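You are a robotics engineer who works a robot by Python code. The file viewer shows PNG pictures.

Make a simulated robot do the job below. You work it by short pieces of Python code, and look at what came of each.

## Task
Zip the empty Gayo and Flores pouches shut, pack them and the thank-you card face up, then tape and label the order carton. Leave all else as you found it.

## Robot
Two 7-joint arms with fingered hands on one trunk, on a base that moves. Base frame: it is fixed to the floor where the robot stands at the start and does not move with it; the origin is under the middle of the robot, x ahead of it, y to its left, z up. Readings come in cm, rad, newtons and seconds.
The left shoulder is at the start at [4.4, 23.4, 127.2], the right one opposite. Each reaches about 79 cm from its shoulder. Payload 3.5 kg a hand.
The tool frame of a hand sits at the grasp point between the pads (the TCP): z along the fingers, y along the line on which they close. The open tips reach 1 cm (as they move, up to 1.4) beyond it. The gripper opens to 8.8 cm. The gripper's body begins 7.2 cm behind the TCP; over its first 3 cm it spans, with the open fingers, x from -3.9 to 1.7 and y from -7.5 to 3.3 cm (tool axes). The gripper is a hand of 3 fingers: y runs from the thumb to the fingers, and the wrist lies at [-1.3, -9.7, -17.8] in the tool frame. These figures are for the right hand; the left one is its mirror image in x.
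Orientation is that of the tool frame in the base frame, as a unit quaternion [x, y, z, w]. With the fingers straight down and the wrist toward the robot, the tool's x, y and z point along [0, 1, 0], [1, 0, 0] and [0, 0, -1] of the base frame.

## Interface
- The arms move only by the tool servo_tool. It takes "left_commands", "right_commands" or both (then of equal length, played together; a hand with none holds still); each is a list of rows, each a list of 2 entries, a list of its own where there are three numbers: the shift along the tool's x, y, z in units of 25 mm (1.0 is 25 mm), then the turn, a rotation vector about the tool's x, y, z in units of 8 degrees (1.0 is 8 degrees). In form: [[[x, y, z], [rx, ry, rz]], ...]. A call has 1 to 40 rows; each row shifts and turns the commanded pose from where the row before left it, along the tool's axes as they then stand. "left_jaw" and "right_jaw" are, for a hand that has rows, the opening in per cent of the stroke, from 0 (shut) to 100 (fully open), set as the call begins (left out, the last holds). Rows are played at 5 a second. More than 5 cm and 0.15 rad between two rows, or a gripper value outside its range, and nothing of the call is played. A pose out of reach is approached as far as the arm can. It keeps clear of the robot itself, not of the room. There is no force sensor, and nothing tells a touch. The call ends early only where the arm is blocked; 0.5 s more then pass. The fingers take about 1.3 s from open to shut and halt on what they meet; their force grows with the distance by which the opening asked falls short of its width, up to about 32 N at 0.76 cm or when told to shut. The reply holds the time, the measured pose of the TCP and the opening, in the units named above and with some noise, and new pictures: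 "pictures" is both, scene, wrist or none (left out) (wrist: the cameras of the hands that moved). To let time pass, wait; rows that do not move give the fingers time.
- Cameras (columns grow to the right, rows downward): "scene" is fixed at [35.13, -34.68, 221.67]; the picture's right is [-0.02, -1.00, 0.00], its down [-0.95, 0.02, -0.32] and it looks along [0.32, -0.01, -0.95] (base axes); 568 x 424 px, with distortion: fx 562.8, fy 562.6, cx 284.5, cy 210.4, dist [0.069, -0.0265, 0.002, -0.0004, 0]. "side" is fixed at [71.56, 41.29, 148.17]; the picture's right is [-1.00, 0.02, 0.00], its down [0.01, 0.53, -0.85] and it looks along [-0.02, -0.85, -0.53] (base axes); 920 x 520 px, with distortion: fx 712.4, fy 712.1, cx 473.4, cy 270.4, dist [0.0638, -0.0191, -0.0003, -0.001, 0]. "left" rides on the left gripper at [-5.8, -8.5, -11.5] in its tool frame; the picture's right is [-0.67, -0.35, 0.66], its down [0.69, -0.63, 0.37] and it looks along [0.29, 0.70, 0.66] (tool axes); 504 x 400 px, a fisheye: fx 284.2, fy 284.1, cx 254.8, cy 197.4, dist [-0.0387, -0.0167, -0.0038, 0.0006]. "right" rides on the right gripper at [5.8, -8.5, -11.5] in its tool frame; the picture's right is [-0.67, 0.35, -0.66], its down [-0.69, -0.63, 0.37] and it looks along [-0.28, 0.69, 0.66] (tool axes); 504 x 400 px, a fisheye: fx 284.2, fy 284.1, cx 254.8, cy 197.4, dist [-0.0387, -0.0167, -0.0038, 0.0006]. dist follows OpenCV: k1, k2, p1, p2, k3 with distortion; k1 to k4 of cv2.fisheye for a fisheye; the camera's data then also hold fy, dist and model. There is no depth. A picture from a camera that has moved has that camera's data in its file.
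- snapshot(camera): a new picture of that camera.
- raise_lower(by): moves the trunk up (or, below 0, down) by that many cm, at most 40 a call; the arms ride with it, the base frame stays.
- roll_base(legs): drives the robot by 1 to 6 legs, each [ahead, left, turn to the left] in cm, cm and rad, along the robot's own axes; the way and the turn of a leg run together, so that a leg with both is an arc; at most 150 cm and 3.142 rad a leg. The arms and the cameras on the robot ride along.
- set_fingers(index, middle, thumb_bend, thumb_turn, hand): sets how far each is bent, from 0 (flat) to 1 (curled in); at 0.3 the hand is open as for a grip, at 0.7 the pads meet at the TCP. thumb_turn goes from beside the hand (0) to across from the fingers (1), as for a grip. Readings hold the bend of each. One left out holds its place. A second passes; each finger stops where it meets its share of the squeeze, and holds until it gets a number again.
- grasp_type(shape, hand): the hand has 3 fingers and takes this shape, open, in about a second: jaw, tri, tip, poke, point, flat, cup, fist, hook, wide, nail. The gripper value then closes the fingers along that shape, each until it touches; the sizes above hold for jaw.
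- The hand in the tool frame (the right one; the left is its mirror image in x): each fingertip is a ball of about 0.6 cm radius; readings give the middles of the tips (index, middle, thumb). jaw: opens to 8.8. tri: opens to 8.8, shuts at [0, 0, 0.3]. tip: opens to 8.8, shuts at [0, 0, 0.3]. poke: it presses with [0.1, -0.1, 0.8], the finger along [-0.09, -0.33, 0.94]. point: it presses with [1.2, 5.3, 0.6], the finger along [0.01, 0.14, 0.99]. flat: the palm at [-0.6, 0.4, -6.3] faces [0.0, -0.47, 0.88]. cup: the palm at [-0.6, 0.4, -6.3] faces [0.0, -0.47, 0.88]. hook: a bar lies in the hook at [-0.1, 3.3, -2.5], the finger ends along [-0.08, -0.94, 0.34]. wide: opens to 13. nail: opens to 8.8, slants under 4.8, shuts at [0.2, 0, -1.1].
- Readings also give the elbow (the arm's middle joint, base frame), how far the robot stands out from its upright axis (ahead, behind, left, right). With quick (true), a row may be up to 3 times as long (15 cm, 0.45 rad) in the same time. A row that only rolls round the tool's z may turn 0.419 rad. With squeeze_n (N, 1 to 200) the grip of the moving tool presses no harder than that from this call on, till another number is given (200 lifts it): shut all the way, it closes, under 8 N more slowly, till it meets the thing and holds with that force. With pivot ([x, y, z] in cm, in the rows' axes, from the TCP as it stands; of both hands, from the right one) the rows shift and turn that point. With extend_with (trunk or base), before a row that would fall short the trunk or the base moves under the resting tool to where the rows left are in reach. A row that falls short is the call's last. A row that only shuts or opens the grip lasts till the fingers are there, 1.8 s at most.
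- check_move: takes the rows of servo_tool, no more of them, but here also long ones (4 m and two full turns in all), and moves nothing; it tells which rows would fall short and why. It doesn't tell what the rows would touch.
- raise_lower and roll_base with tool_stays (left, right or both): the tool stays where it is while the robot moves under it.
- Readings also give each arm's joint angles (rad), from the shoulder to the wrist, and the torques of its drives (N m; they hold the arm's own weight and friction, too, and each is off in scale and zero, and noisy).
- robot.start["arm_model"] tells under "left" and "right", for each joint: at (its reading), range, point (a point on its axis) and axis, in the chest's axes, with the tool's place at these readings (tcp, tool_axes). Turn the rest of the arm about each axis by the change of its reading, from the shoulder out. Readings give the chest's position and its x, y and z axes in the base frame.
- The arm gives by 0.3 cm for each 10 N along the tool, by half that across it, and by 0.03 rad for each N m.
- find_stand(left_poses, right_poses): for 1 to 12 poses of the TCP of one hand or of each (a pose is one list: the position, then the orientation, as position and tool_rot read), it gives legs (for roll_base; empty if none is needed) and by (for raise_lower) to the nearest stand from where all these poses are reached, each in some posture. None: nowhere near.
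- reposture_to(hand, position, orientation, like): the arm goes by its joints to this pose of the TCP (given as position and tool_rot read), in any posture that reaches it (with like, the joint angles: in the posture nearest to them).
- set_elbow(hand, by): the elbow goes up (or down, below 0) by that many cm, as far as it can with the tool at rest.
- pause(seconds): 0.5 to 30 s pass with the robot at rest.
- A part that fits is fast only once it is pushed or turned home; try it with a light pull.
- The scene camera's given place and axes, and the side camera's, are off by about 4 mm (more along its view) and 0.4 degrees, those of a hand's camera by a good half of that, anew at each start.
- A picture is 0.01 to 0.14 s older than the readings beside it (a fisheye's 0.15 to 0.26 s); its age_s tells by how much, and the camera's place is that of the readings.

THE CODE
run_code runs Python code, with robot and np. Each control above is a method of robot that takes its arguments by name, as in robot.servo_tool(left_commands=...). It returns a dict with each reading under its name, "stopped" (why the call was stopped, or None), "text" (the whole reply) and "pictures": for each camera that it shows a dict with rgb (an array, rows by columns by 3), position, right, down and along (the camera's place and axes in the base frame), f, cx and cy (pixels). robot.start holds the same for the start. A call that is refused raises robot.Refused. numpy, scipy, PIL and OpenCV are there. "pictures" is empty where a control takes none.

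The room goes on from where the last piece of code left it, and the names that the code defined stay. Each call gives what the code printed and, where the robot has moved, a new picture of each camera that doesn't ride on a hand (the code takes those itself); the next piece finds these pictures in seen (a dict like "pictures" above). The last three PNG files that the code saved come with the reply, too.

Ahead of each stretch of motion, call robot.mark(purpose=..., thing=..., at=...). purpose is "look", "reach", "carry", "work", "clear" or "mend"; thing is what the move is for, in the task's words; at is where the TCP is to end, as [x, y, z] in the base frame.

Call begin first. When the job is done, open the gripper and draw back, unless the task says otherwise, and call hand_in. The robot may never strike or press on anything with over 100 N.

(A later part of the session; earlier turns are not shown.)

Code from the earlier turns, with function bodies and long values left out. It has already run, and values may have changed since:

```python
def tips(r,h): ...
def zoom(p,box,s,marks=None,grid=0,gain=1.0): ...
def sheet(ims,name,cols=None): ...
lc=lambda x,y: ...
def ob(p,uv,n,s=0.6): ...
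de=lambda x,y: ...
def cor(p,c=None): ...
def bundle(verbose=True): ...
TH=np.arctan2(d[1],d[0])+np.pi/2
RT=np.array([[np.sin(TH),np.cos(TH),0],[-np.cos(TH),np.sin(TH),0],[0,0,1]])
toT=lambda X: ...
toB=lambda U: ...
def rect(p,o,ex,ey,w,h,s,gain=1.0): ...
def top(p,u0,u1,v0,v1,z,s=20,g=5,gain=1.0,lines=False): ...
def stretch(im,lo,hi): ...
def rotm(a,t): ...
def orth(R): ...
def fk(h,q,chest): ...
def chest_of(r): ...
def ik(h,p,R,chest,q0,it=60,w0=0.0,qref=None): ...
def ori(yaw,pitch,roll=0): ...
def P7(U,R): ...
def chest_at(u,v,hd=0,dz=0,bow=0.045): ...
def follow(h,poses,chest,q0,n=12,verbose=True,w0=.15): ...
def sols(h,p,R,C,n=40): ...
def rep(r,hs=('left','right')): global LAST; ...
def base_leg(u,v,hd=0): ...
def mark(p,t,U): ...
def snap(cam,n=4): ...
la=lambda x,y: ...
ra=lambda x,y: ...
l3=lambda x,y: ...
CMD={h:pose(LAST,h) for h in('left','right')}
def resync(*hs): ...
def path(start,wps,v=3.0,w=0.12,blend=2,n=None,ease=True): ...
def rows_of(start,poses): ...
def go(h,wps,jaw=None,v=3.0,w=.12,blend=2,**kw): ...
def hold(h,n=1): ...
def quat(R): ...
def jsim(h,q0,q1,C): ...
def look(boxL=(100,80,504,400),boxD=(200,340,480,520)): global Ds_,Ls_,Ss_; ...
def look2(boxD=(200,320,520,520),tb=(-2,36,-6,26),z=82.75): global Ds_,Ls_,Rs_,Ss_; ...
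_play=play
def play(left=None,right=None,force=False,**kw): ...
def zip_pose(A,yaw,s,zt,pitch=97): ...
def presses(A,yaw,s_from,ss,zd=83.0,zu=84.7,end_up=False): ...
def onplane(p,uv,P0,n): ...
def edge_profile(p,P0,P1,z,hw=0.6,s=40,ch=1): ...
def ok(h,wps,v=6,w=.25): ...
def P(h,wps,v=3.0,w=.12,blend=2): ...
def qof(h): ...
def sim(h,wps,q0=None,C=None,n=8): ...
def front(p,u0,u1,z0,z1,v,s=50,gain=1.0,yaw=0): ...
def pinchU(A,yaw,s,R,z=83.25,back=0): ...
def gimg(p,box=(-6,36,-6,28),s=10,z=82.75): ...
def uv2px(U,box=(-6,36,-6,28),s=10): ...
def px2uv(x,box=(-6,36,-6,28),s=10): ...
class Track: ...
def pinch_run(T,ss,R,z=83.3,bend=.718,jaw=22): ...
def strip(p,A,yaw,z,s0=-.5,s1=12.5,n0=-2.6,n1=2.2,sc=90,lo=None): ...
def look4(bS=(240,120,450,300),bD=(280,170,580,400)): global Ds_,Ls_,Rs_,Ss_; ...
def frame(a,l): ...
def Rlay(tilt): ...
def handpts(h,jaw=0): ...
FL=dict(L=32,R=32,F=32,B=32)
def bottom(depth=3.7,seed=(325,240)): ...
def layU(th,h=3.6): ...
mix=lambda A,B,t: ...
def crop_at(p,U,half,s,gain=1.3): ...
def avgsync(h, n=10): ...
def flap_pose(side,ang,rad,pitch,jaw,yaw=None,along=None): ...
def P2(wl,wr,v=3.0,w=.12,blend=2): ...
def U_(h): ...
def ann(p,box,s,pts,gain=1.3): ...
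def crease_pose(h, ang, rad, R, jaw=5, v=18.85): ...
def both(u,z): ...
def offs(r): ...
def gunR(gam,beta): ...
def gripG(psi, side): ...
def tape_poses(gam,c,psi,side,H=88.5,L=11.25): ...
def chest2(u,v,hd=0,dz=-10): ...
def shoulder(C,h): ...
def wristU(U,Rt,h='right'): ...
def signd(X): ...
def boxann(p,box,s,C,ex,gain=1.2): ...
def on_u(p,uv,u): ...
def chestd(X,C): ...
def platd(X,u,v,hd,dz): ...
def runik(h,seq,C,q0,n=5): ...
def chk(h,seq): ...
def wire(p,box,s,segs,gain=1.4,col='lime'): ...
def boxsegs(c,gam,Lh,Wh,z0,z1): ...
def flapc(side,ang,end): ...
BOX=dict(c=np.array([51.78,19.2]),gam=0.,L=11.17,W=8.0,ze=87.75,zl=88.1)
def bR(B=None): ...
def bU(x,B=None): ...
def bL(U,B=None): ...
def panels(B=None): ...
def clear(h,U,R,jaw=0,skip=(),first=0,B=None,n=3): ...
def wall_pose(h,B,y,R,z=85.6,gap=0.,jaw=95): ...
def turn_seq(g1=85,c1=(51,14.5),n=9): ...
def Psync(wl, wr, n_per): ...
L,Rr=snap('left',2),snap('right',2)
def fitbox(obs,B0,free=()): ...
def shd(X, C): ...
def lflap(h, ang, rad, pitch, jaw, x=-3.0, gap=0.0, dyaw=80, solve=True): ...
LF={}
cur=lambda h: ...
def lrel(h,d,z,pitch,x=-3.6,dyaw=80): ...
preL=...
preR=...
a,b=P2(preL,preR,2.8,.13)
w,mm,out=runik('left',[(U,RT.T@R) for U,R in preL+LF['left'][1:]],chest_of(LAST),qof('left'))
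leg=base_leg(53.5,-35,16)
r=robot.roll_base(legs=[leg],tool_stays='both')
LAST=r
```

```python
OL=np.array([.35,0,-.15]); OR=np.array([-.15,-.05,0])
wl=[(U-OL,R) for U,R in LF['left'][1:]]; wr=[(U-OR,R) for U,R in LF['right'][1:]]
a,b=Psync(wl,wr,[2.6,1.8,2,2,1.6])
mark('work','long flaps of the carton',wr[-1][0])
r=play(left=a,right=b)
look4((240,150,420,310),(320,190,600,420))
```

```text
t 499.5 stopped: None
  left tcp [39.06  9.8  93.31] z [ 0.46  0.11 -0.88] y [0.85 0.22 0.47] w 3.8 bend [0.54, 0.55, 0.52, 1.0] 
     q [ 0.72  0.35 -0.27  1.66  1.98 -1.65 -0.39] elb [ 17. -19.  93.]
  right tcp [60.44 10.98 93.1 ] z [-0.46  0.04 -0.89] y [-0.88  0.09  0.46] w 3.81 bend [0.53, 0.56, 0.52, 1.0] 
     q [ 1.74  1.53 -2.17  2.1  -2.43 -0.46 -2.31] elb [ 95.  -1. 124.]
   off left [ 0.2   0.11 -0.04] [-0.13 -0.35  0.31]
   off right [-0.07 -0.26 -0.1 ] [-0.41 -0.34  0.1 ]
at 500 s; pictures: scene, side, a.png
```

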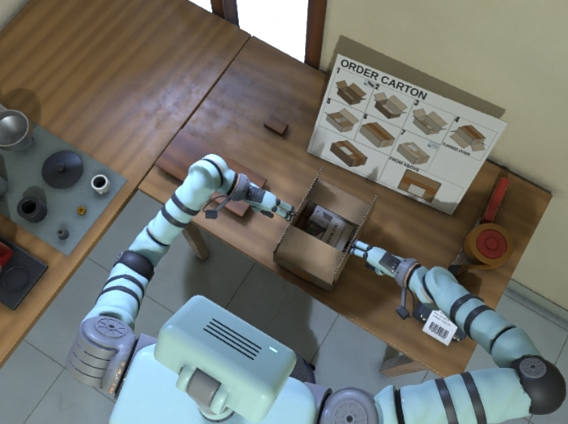

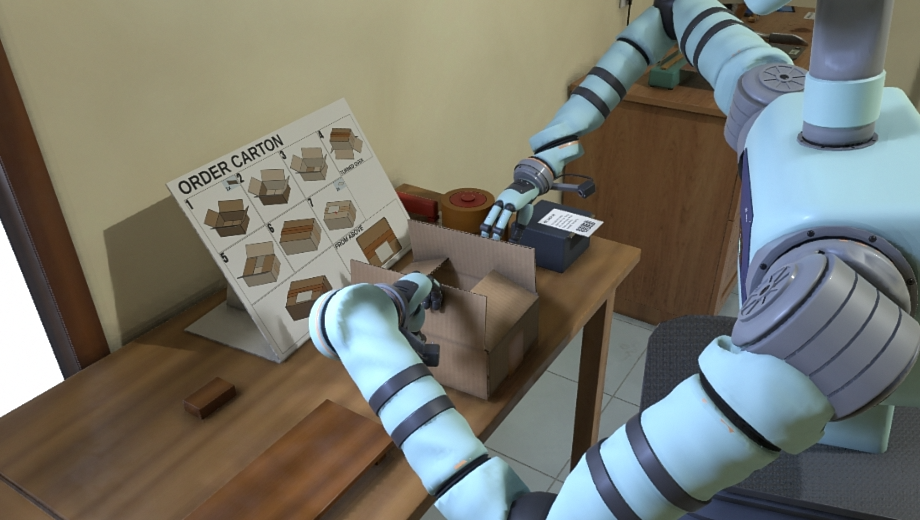

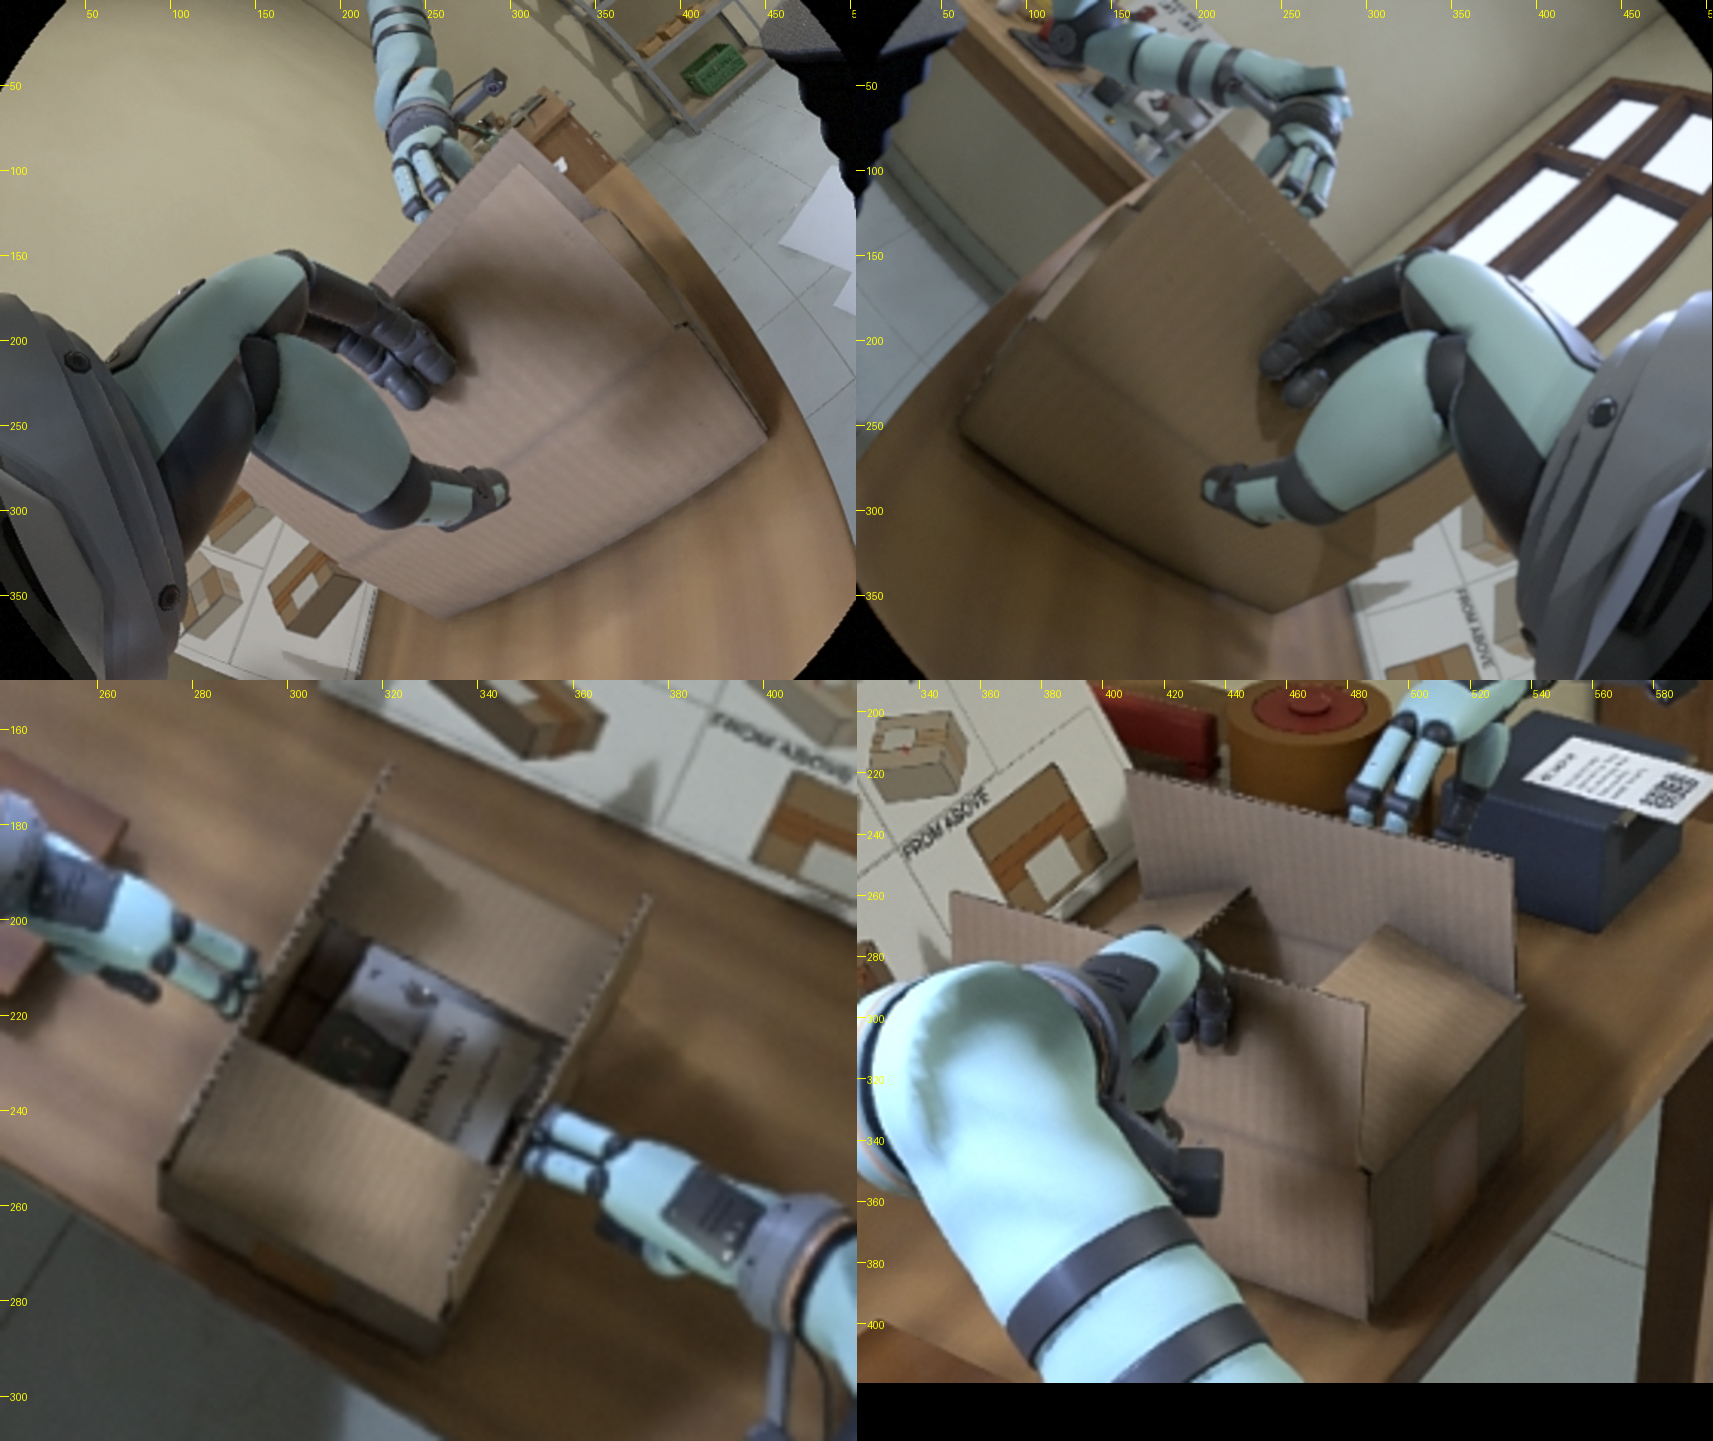

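```python
def rd(n=6):
    rs=[robot.snapshot(camera='scene') for i in range(n)]; return rs
rs=rd(6); print([k for k in rs[0].keys()][:12])
if 'left_bend' in rs[0]:
    for h in('left','right'):
        print(h,np.mean([x[h+'_bend'] for x in rs],0).round(3),np.mean([x[h+'_joint torques'] for x in rs],0).round(2),np.mean([toT(tips(x,h)) for x in rs],0).round(2), np.mean([offs(x)[h] for x in rs],0).round(2))
S,D=snap('scene',6),snap('side',6)
sheet([zoom(S,(260,155,390,300),7,None,10,1.4),zoom(D,(390,205,550,365),6.3,None,10,1.4)],'b.png',2)
```

```text
['stopped', 'text', 'taken', 'pictures']
at 504 s; pictures: b.png
```

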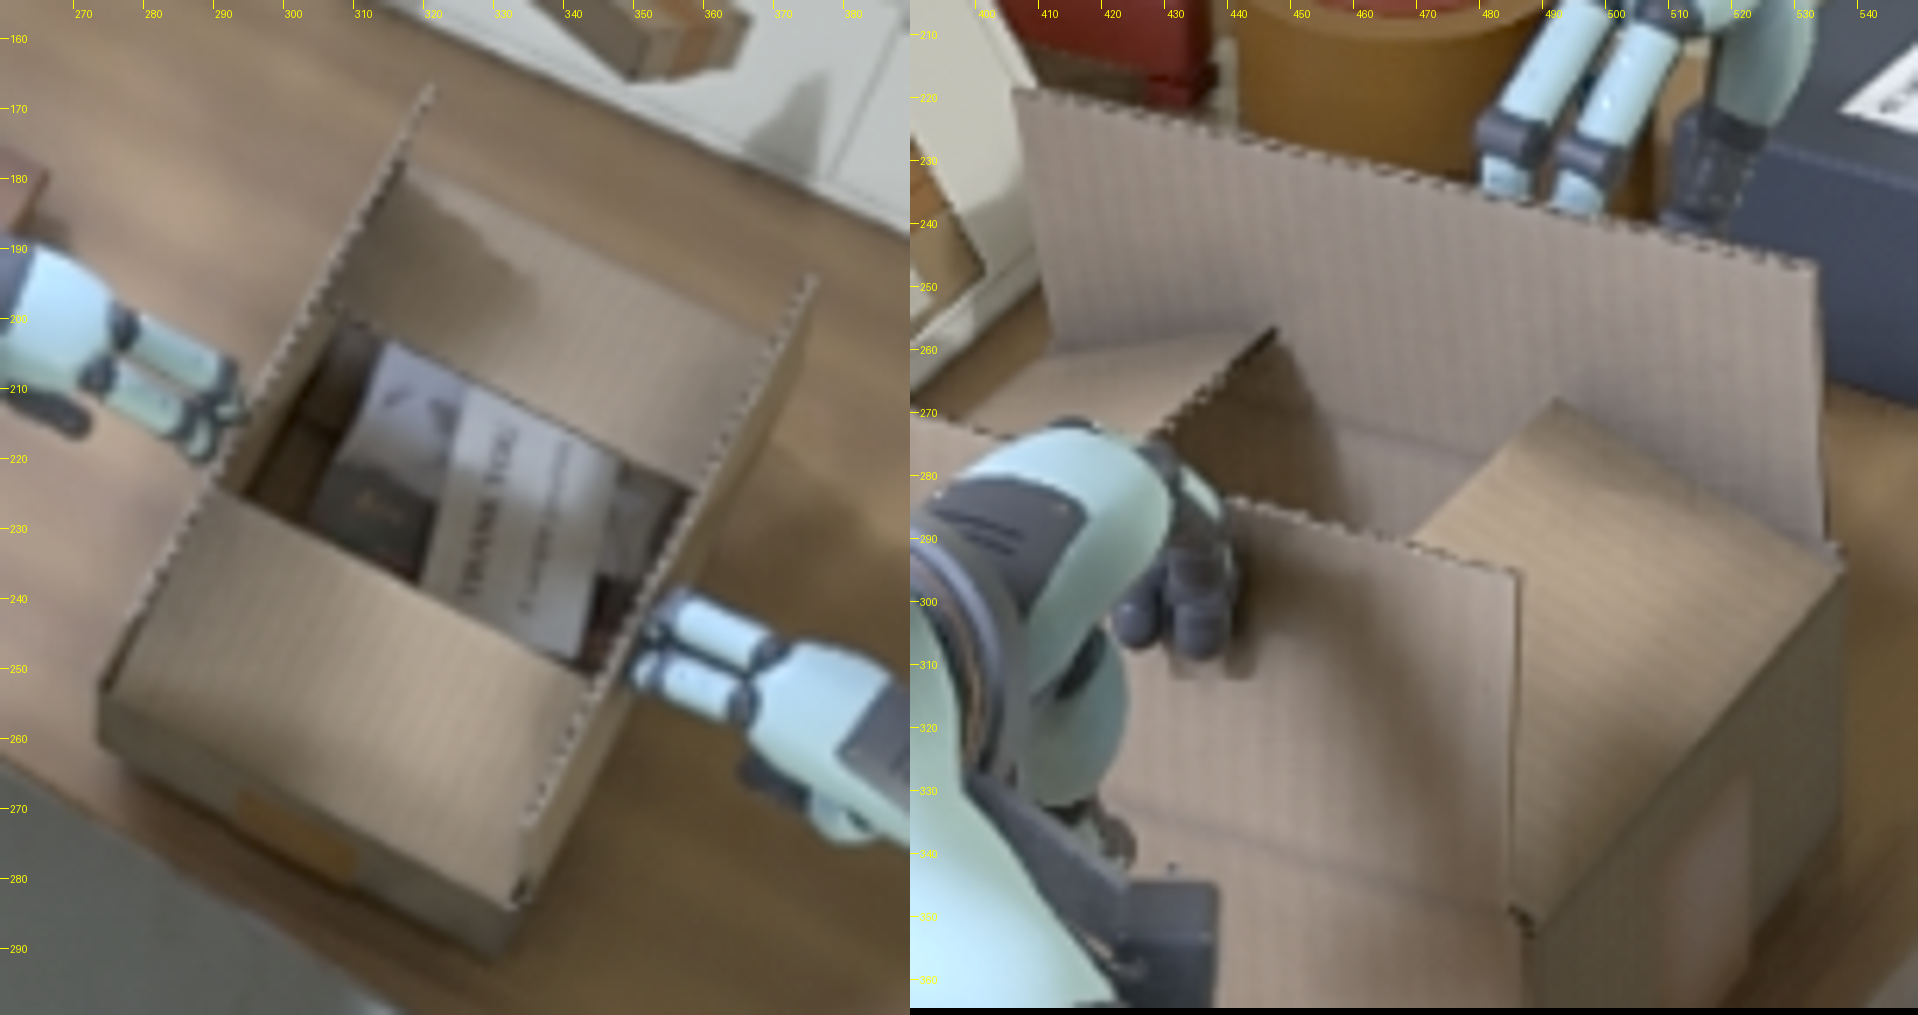

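```python
def hh(Ul,Rl,jl,Ur,Rr_,jr):
    pl,rl=handpts('left',jl); pr,rr=handpts('right',jr)
    A=np.array(Ul)+pl@(RT.T@Rl).T; Bq=np.array(Ur)+pr@(RT.T@Rr_).T
    d=np.linalg.norm(A[:,None]-Bq[None],axis=2)-rl[:,None]-rr[None]; i,j=np.unravel_index(d.argmin(),d.shape); return round(float(d.min()),1),int(i),int(j)
g0=BOX['gam']-90
RP=ori(g0-18,88)
presL=(bU([0,3.6,88.4])-OL,RP)
wl=[lrel('left',3.5,4.9,62),lrel('left',6.8,6.0,64),(lrel('left',6.5,10.2,72)[0],ori(g0-62,74)),(bU([-1,5,98.5]),ori(g0-28,85)),(presL[0]+[0,0,4.5],RP),presL]
wr=[lrel('right',3.5,4.9,62),lrel('right',4.6,4.6,60)]
wr=[(U-OR,R) for U,R in wr]
print(ok('left',wl))
FL.update(B=52,F=78)
for U,R in wl: print(U.round(1),clear('left',U,R,100),hh(U,R,100,*wr[-1],45))
for ang,p,j in((96,62,45),(115,64,45),(135,68,45),(150,70,45),(165,72,45)):
    U,R=lflap('right',ang,5.9,p,j,x=-3.6); FL['F']=ang; print(ang,U.round(1),bL(U).round(1),hh(*presL,100,U,R,j),clear('left',*presL,100,skip=('fL','fR'),n=1),ok('right',[(U,R)])[0])
```

```text
(True, [1, 2, 4, 7, 8, 9], 'every row is in reach')
[38.5  9.6 93. ] {'fB': (3.15, 10), 'fL': (3.49, 0), 'wB': (6.2, 1)} (15.7, 0, 3)
[35.2  9.4 94.1] {'fB': (2.14, 1), 'fL': (5.04, 0), 'wB': (7.4, 0)} (18.9, 0, 3)
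[35.5  9.4 98.3] {'fB': (4.76, 1), 'fL': (8.34, 0), 'fR': (9.3, 1)} (18.9, 0, 4)
[44.6 12.7 98.5] {'fB': (5.58, 2), 'fL': (6.33, 2), 'fR': (7.03, 1)} (12.4, 0, 7)
[45.6 13.8 93.1] {'fL': (1.16, 2), 'fR': (1.45, 0), 'fB': (3.83, 2)} (12.4, 5, 7)
[45.6 13.8 88.6] {'fR': (-0.79, 6), 'fL': (-0.74, 9), 'wB': (1.49, 9)} (11.2, 17, 4)
96 [60.3 10.6 93.1] [ -4.2 -10.5  93.1] (8.9, 17, 4) {'wB': (1.49, 9)} True
115 [58.3 10.4 93. ] [-4.2 -8.5 93. ] (7.5, 16, 4) {'wB': (1.49, 9)} True
135 [56.5 10.3 92.2] [-4.2 -6.7 92.2] (5.9, 12, 7) {'wB': (1.49, 9)} True
150 [55.4 10.2 91.2] [-4.2 -5.6 91.2] (4.7, 11, 4) {'wB': (1.49, 9)} True
165 [54.7 10.2 90.2] [-4.2 -4.9 90.2] (4.1, 11, 4) {'fF': (1.27, 3)} True
at 507 s; pictures: scene, side
```

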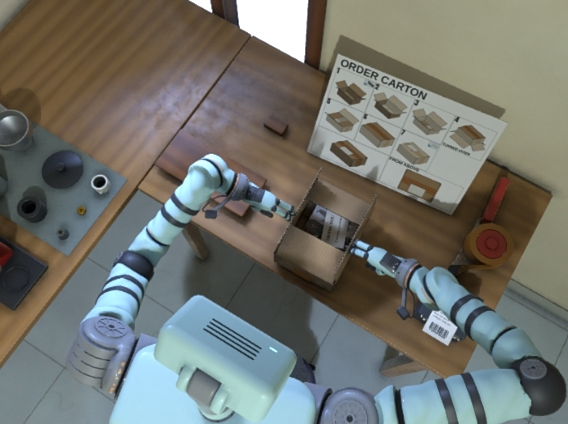

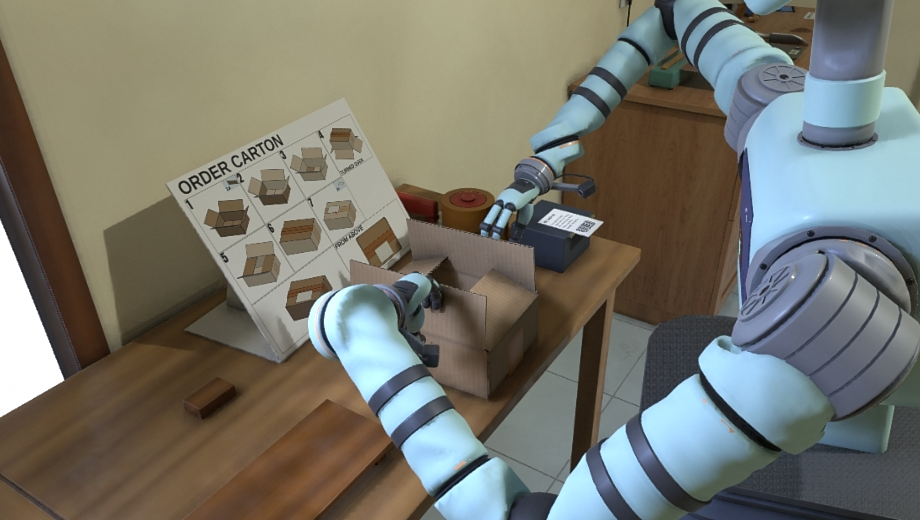

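```python
mark('reach','short flaps of the carton',wl[4][0])
a,b=Psync(wl[:3],wr+[wr[-1]],[1.5,2,2])
r=play(left=a,right=b,quiet=True)
r=go('left',wl[3:5],jaw=100,v=2.4,w=.14)
look4((240,150,420,310),(320,190,600,420))
```

```text
Traceback (most recent call last):
  File "code187", line 4, in <module>
    r=play(left=a,right=b,quiet=True)
  File "code43", line 9, in play
    r=_play(left=left,right=right,**kw)
  File "code17", line 34, in play
    r=robot.servo_tool(**a,**kw); global LAST; LAST=r
Refused: row 6 steps farther than a row can; nothing moved
at 508 s; pictures: scene, side
```

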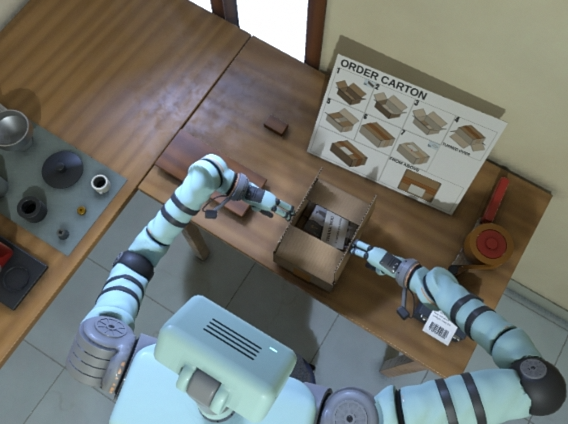

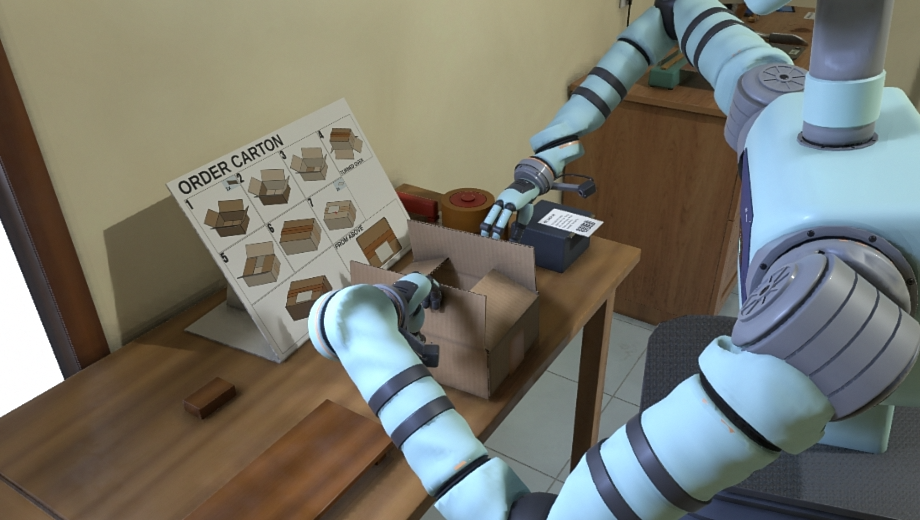

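```python
a,b=Psync(wl[:3],wr+[wr[-1]],[1.5,2,3])
r=play(left=a,right=b,quiet=True)
r=go('left',wl[3:5],jaw=100,v=2.4,w=.14)
look4((240,150,420,310),(320,190,600,420))
```

```text
t 515.0 stopped: None
  left tcp [45.98 13.88 92.81] z [ 0.01  0.03 -1.  ] y [0.24 0.97 0.03] w 8.21 bend [0.32, 0.31, 0.34, 0.98] 
     q [ 1.02  0.23 -0.73  1.77  1.06 -1.91  1.26] elb [ 22. -12.  97.]
   off left [ 0.39  0.1  -0.24] [-0.18 -0.21  0.19]
at 516 s; pictures: scene, side, a.png
```

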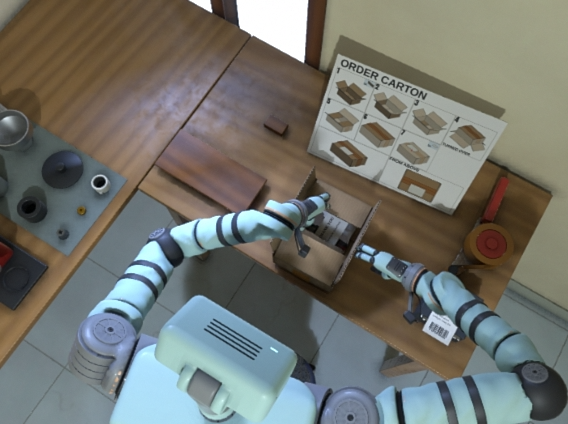

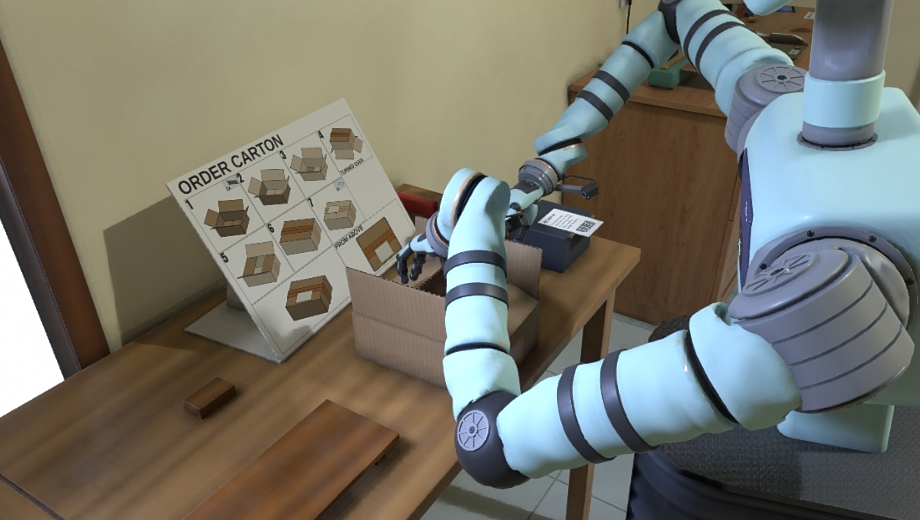

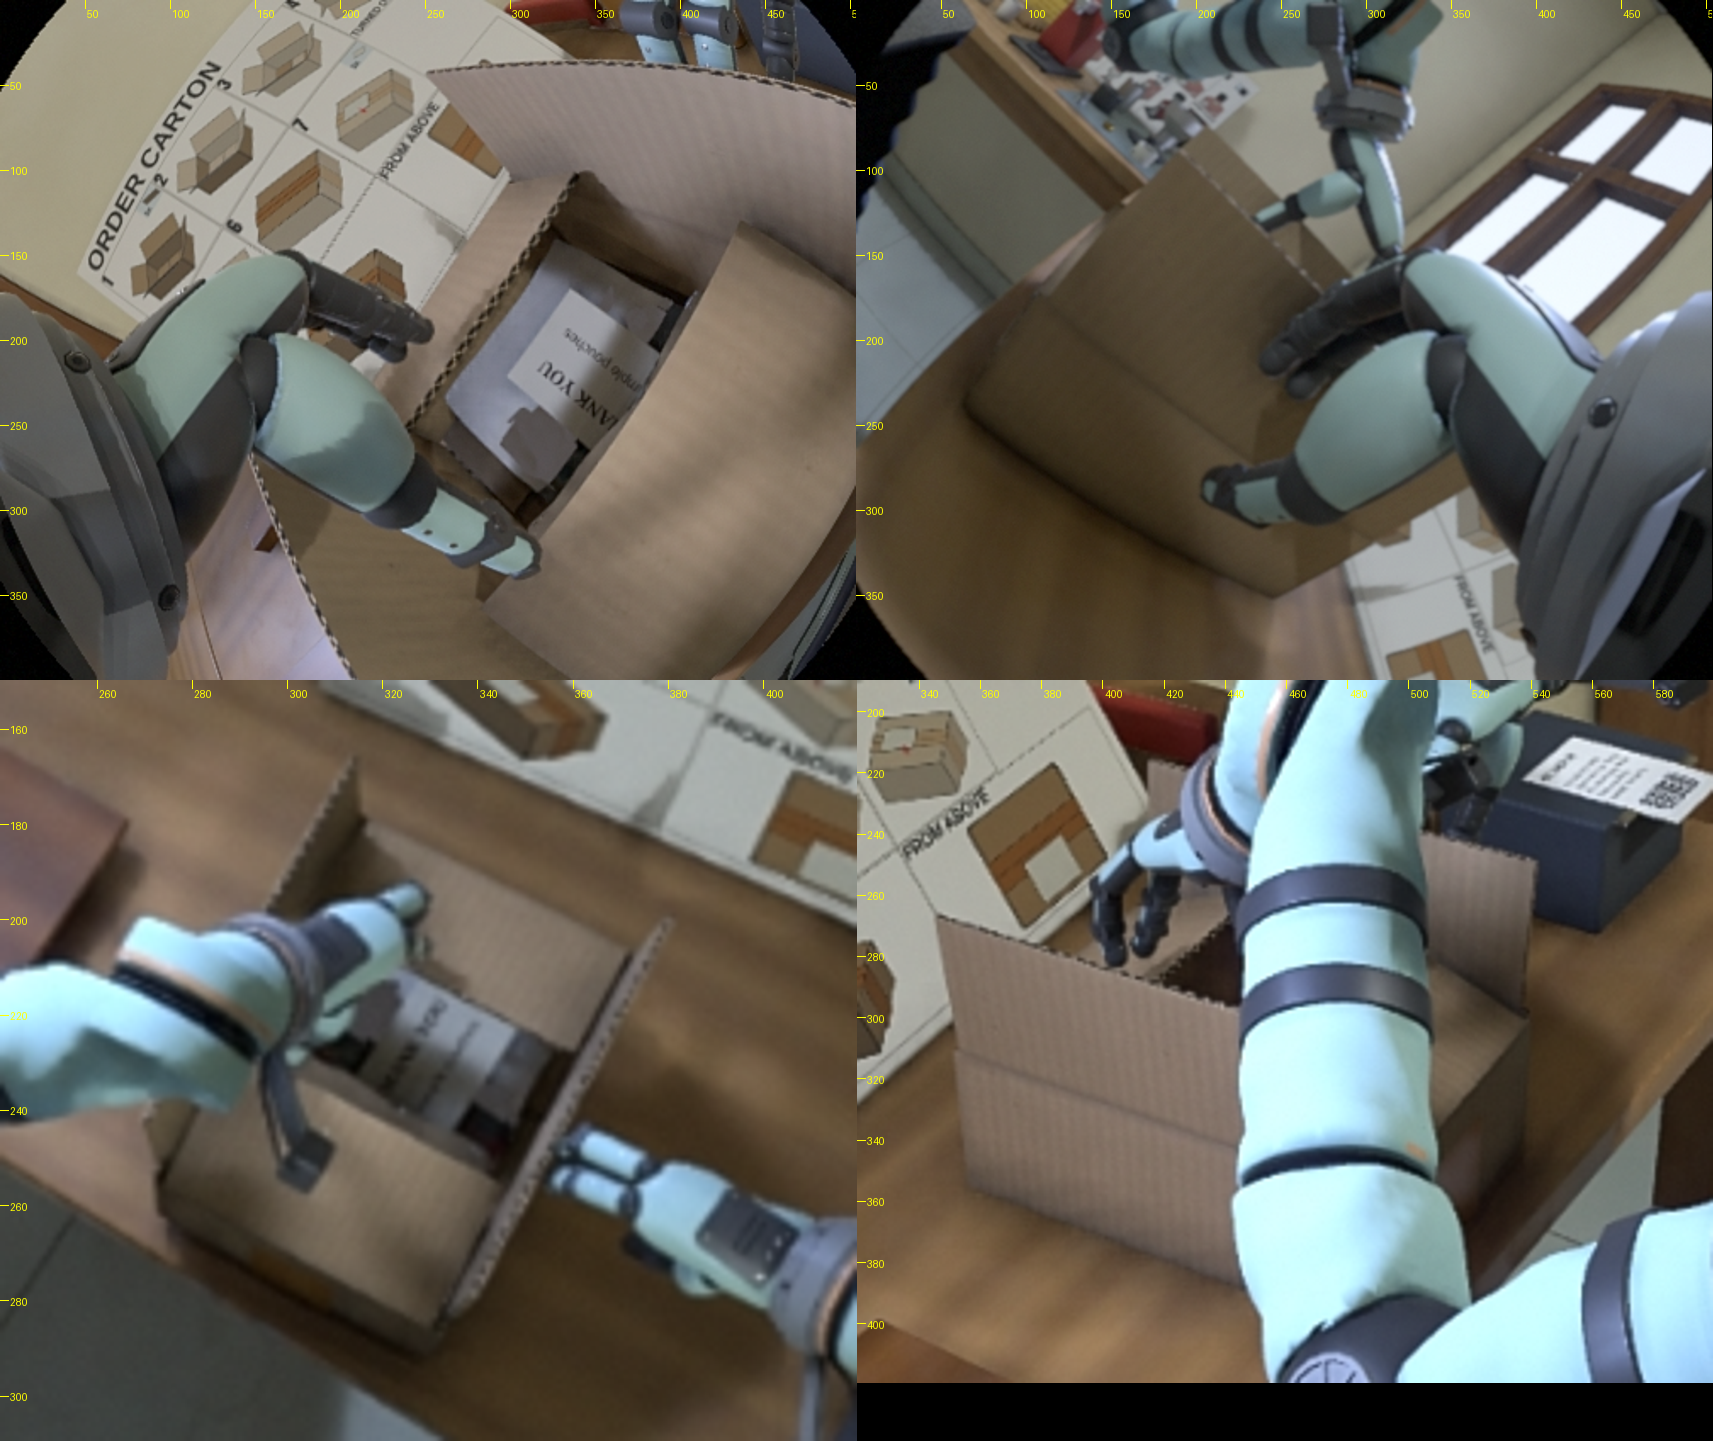

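```python
def flapsegs(B=None,keys='LRFB'):
    s=[]
    for k in keys:
        o,a,b=panels(B)['f'+k]; s+=[(o+b,o+a+b),(o,o+b),(o+a,o+a+b)]
    return s
def view4(bS=(250,150,400,310),bD=(320,190,580,420),keys='LRFB',extra=[],name='a.png',n=3,gl=1.4,new=True):
    global S,D,L,Rr
    if new: S,D,L,Rr=snap('scene',n),snap('side',n),snap('left',2),snap('right',2)
    B=BOX; sg=boxsegs(B['c'],B['gam'],B['L'],B['W'],79.85,88.1)+flapsegs(keys=keys)+extra
    sheet([wire(S,bS,930/(bS[2]-bS[0]),sg,1.2),wire(D,bD,930/(bD[2]-bD[0]),sg,1.2),wire(L,(0,0,504,400),1.85,sg,gl),wire(Rr,(0,0,504,400),1.85,sg,gl)],name,2)
FL.update(B=84,F=80,L=157,R=157)
view4(); print(bL(toT(tips(LAST,'left'))))
```

```text
[[ 4.32  1.64 92.64]
 [ 5.13  3.05 92.71]
 [-4.65  5.13 92.61]]
at 520 s; pictures: a.png
```

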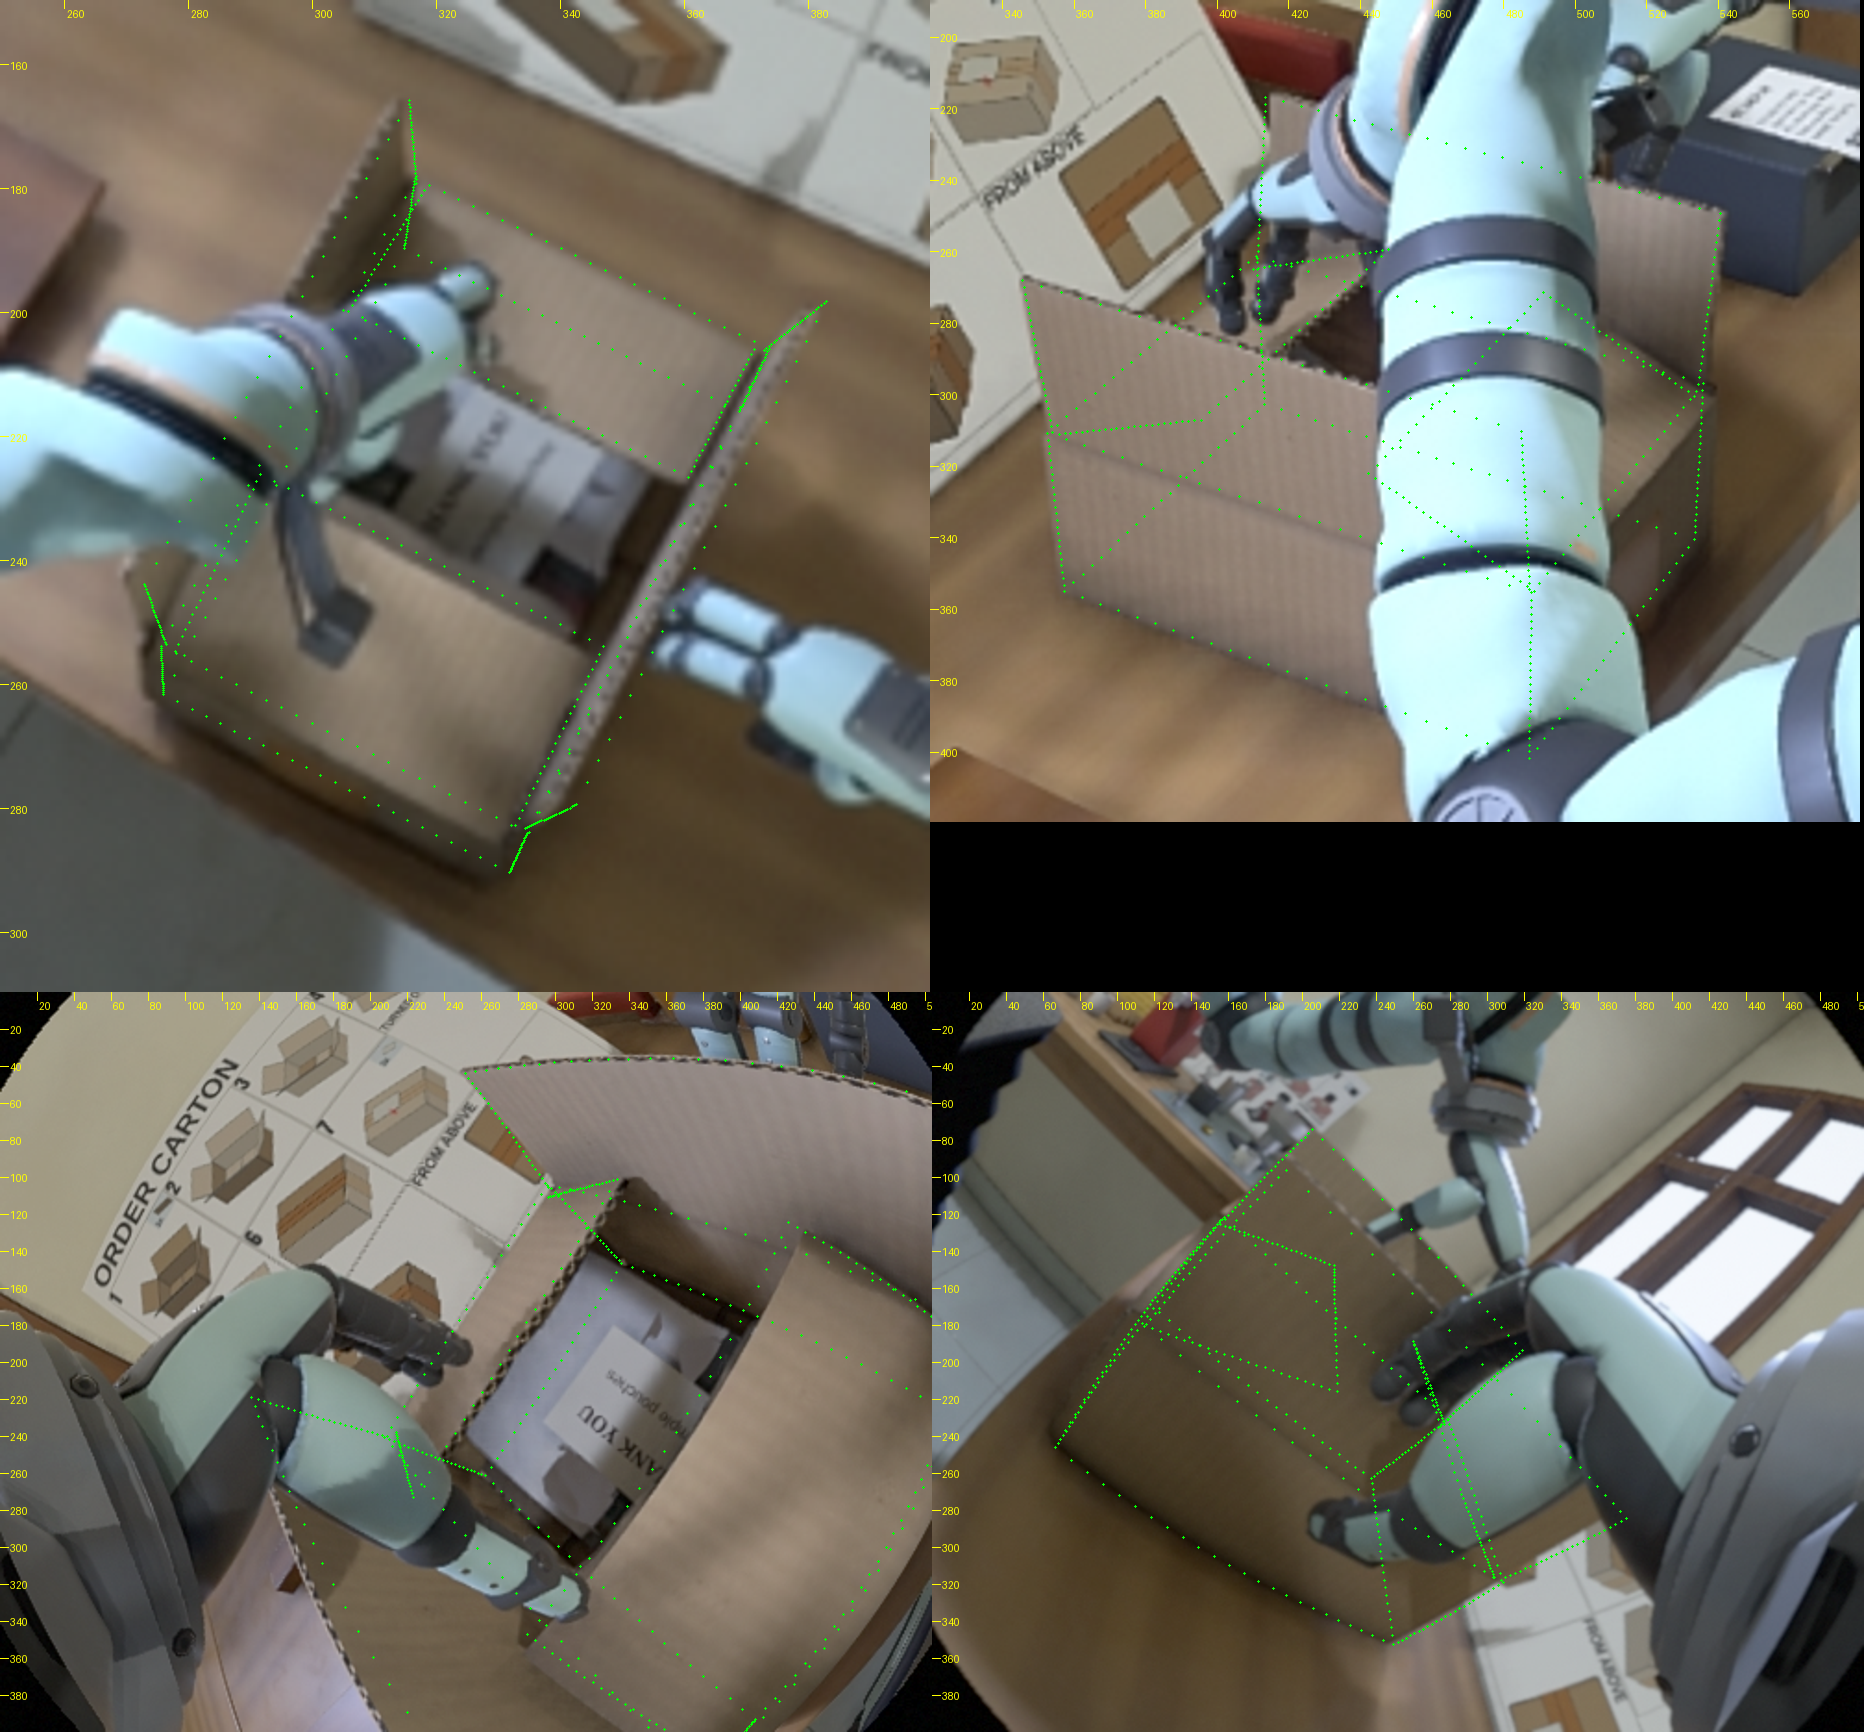

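```python
BOX['c']=np.array([49.45,13.65])
presL=(bU([-.15,3.5,88.35])-np.array([.39,.1,-.2]),RP)
mark('work','short flaps of the carton',presL[0])
r=go('left',[(presL[0]+[0,0,3.2],RP),presL],v=1.1)
print(bL(toT(tips(r,'left'))))
FL.update(L=180,R=180); view4(keys='LR')
```

```text
t 521.8 stopped: None
  left tcp [45.99 13.39 88.39] z [ 0.01  0.03 -1.  ] y [0.24 0.97 0.03] w 8.64 bend [0.3, 0.3, 0.3, 0.97] 
     q [ 0.94  0.24 -0.79  1.76  0.94 -1.78  1.2 ] elb [ 21. -13.  96.]
   off left [ 0.41  0.24 -0.16] [-0.18 -0.21  0.19]
[[ 4.6   1.54 88.37]
 [ 5.04  2.79 88.25]
 [-4.77  5.04 88.19]]
at 524 s; pictures: scene, side, a.png
```

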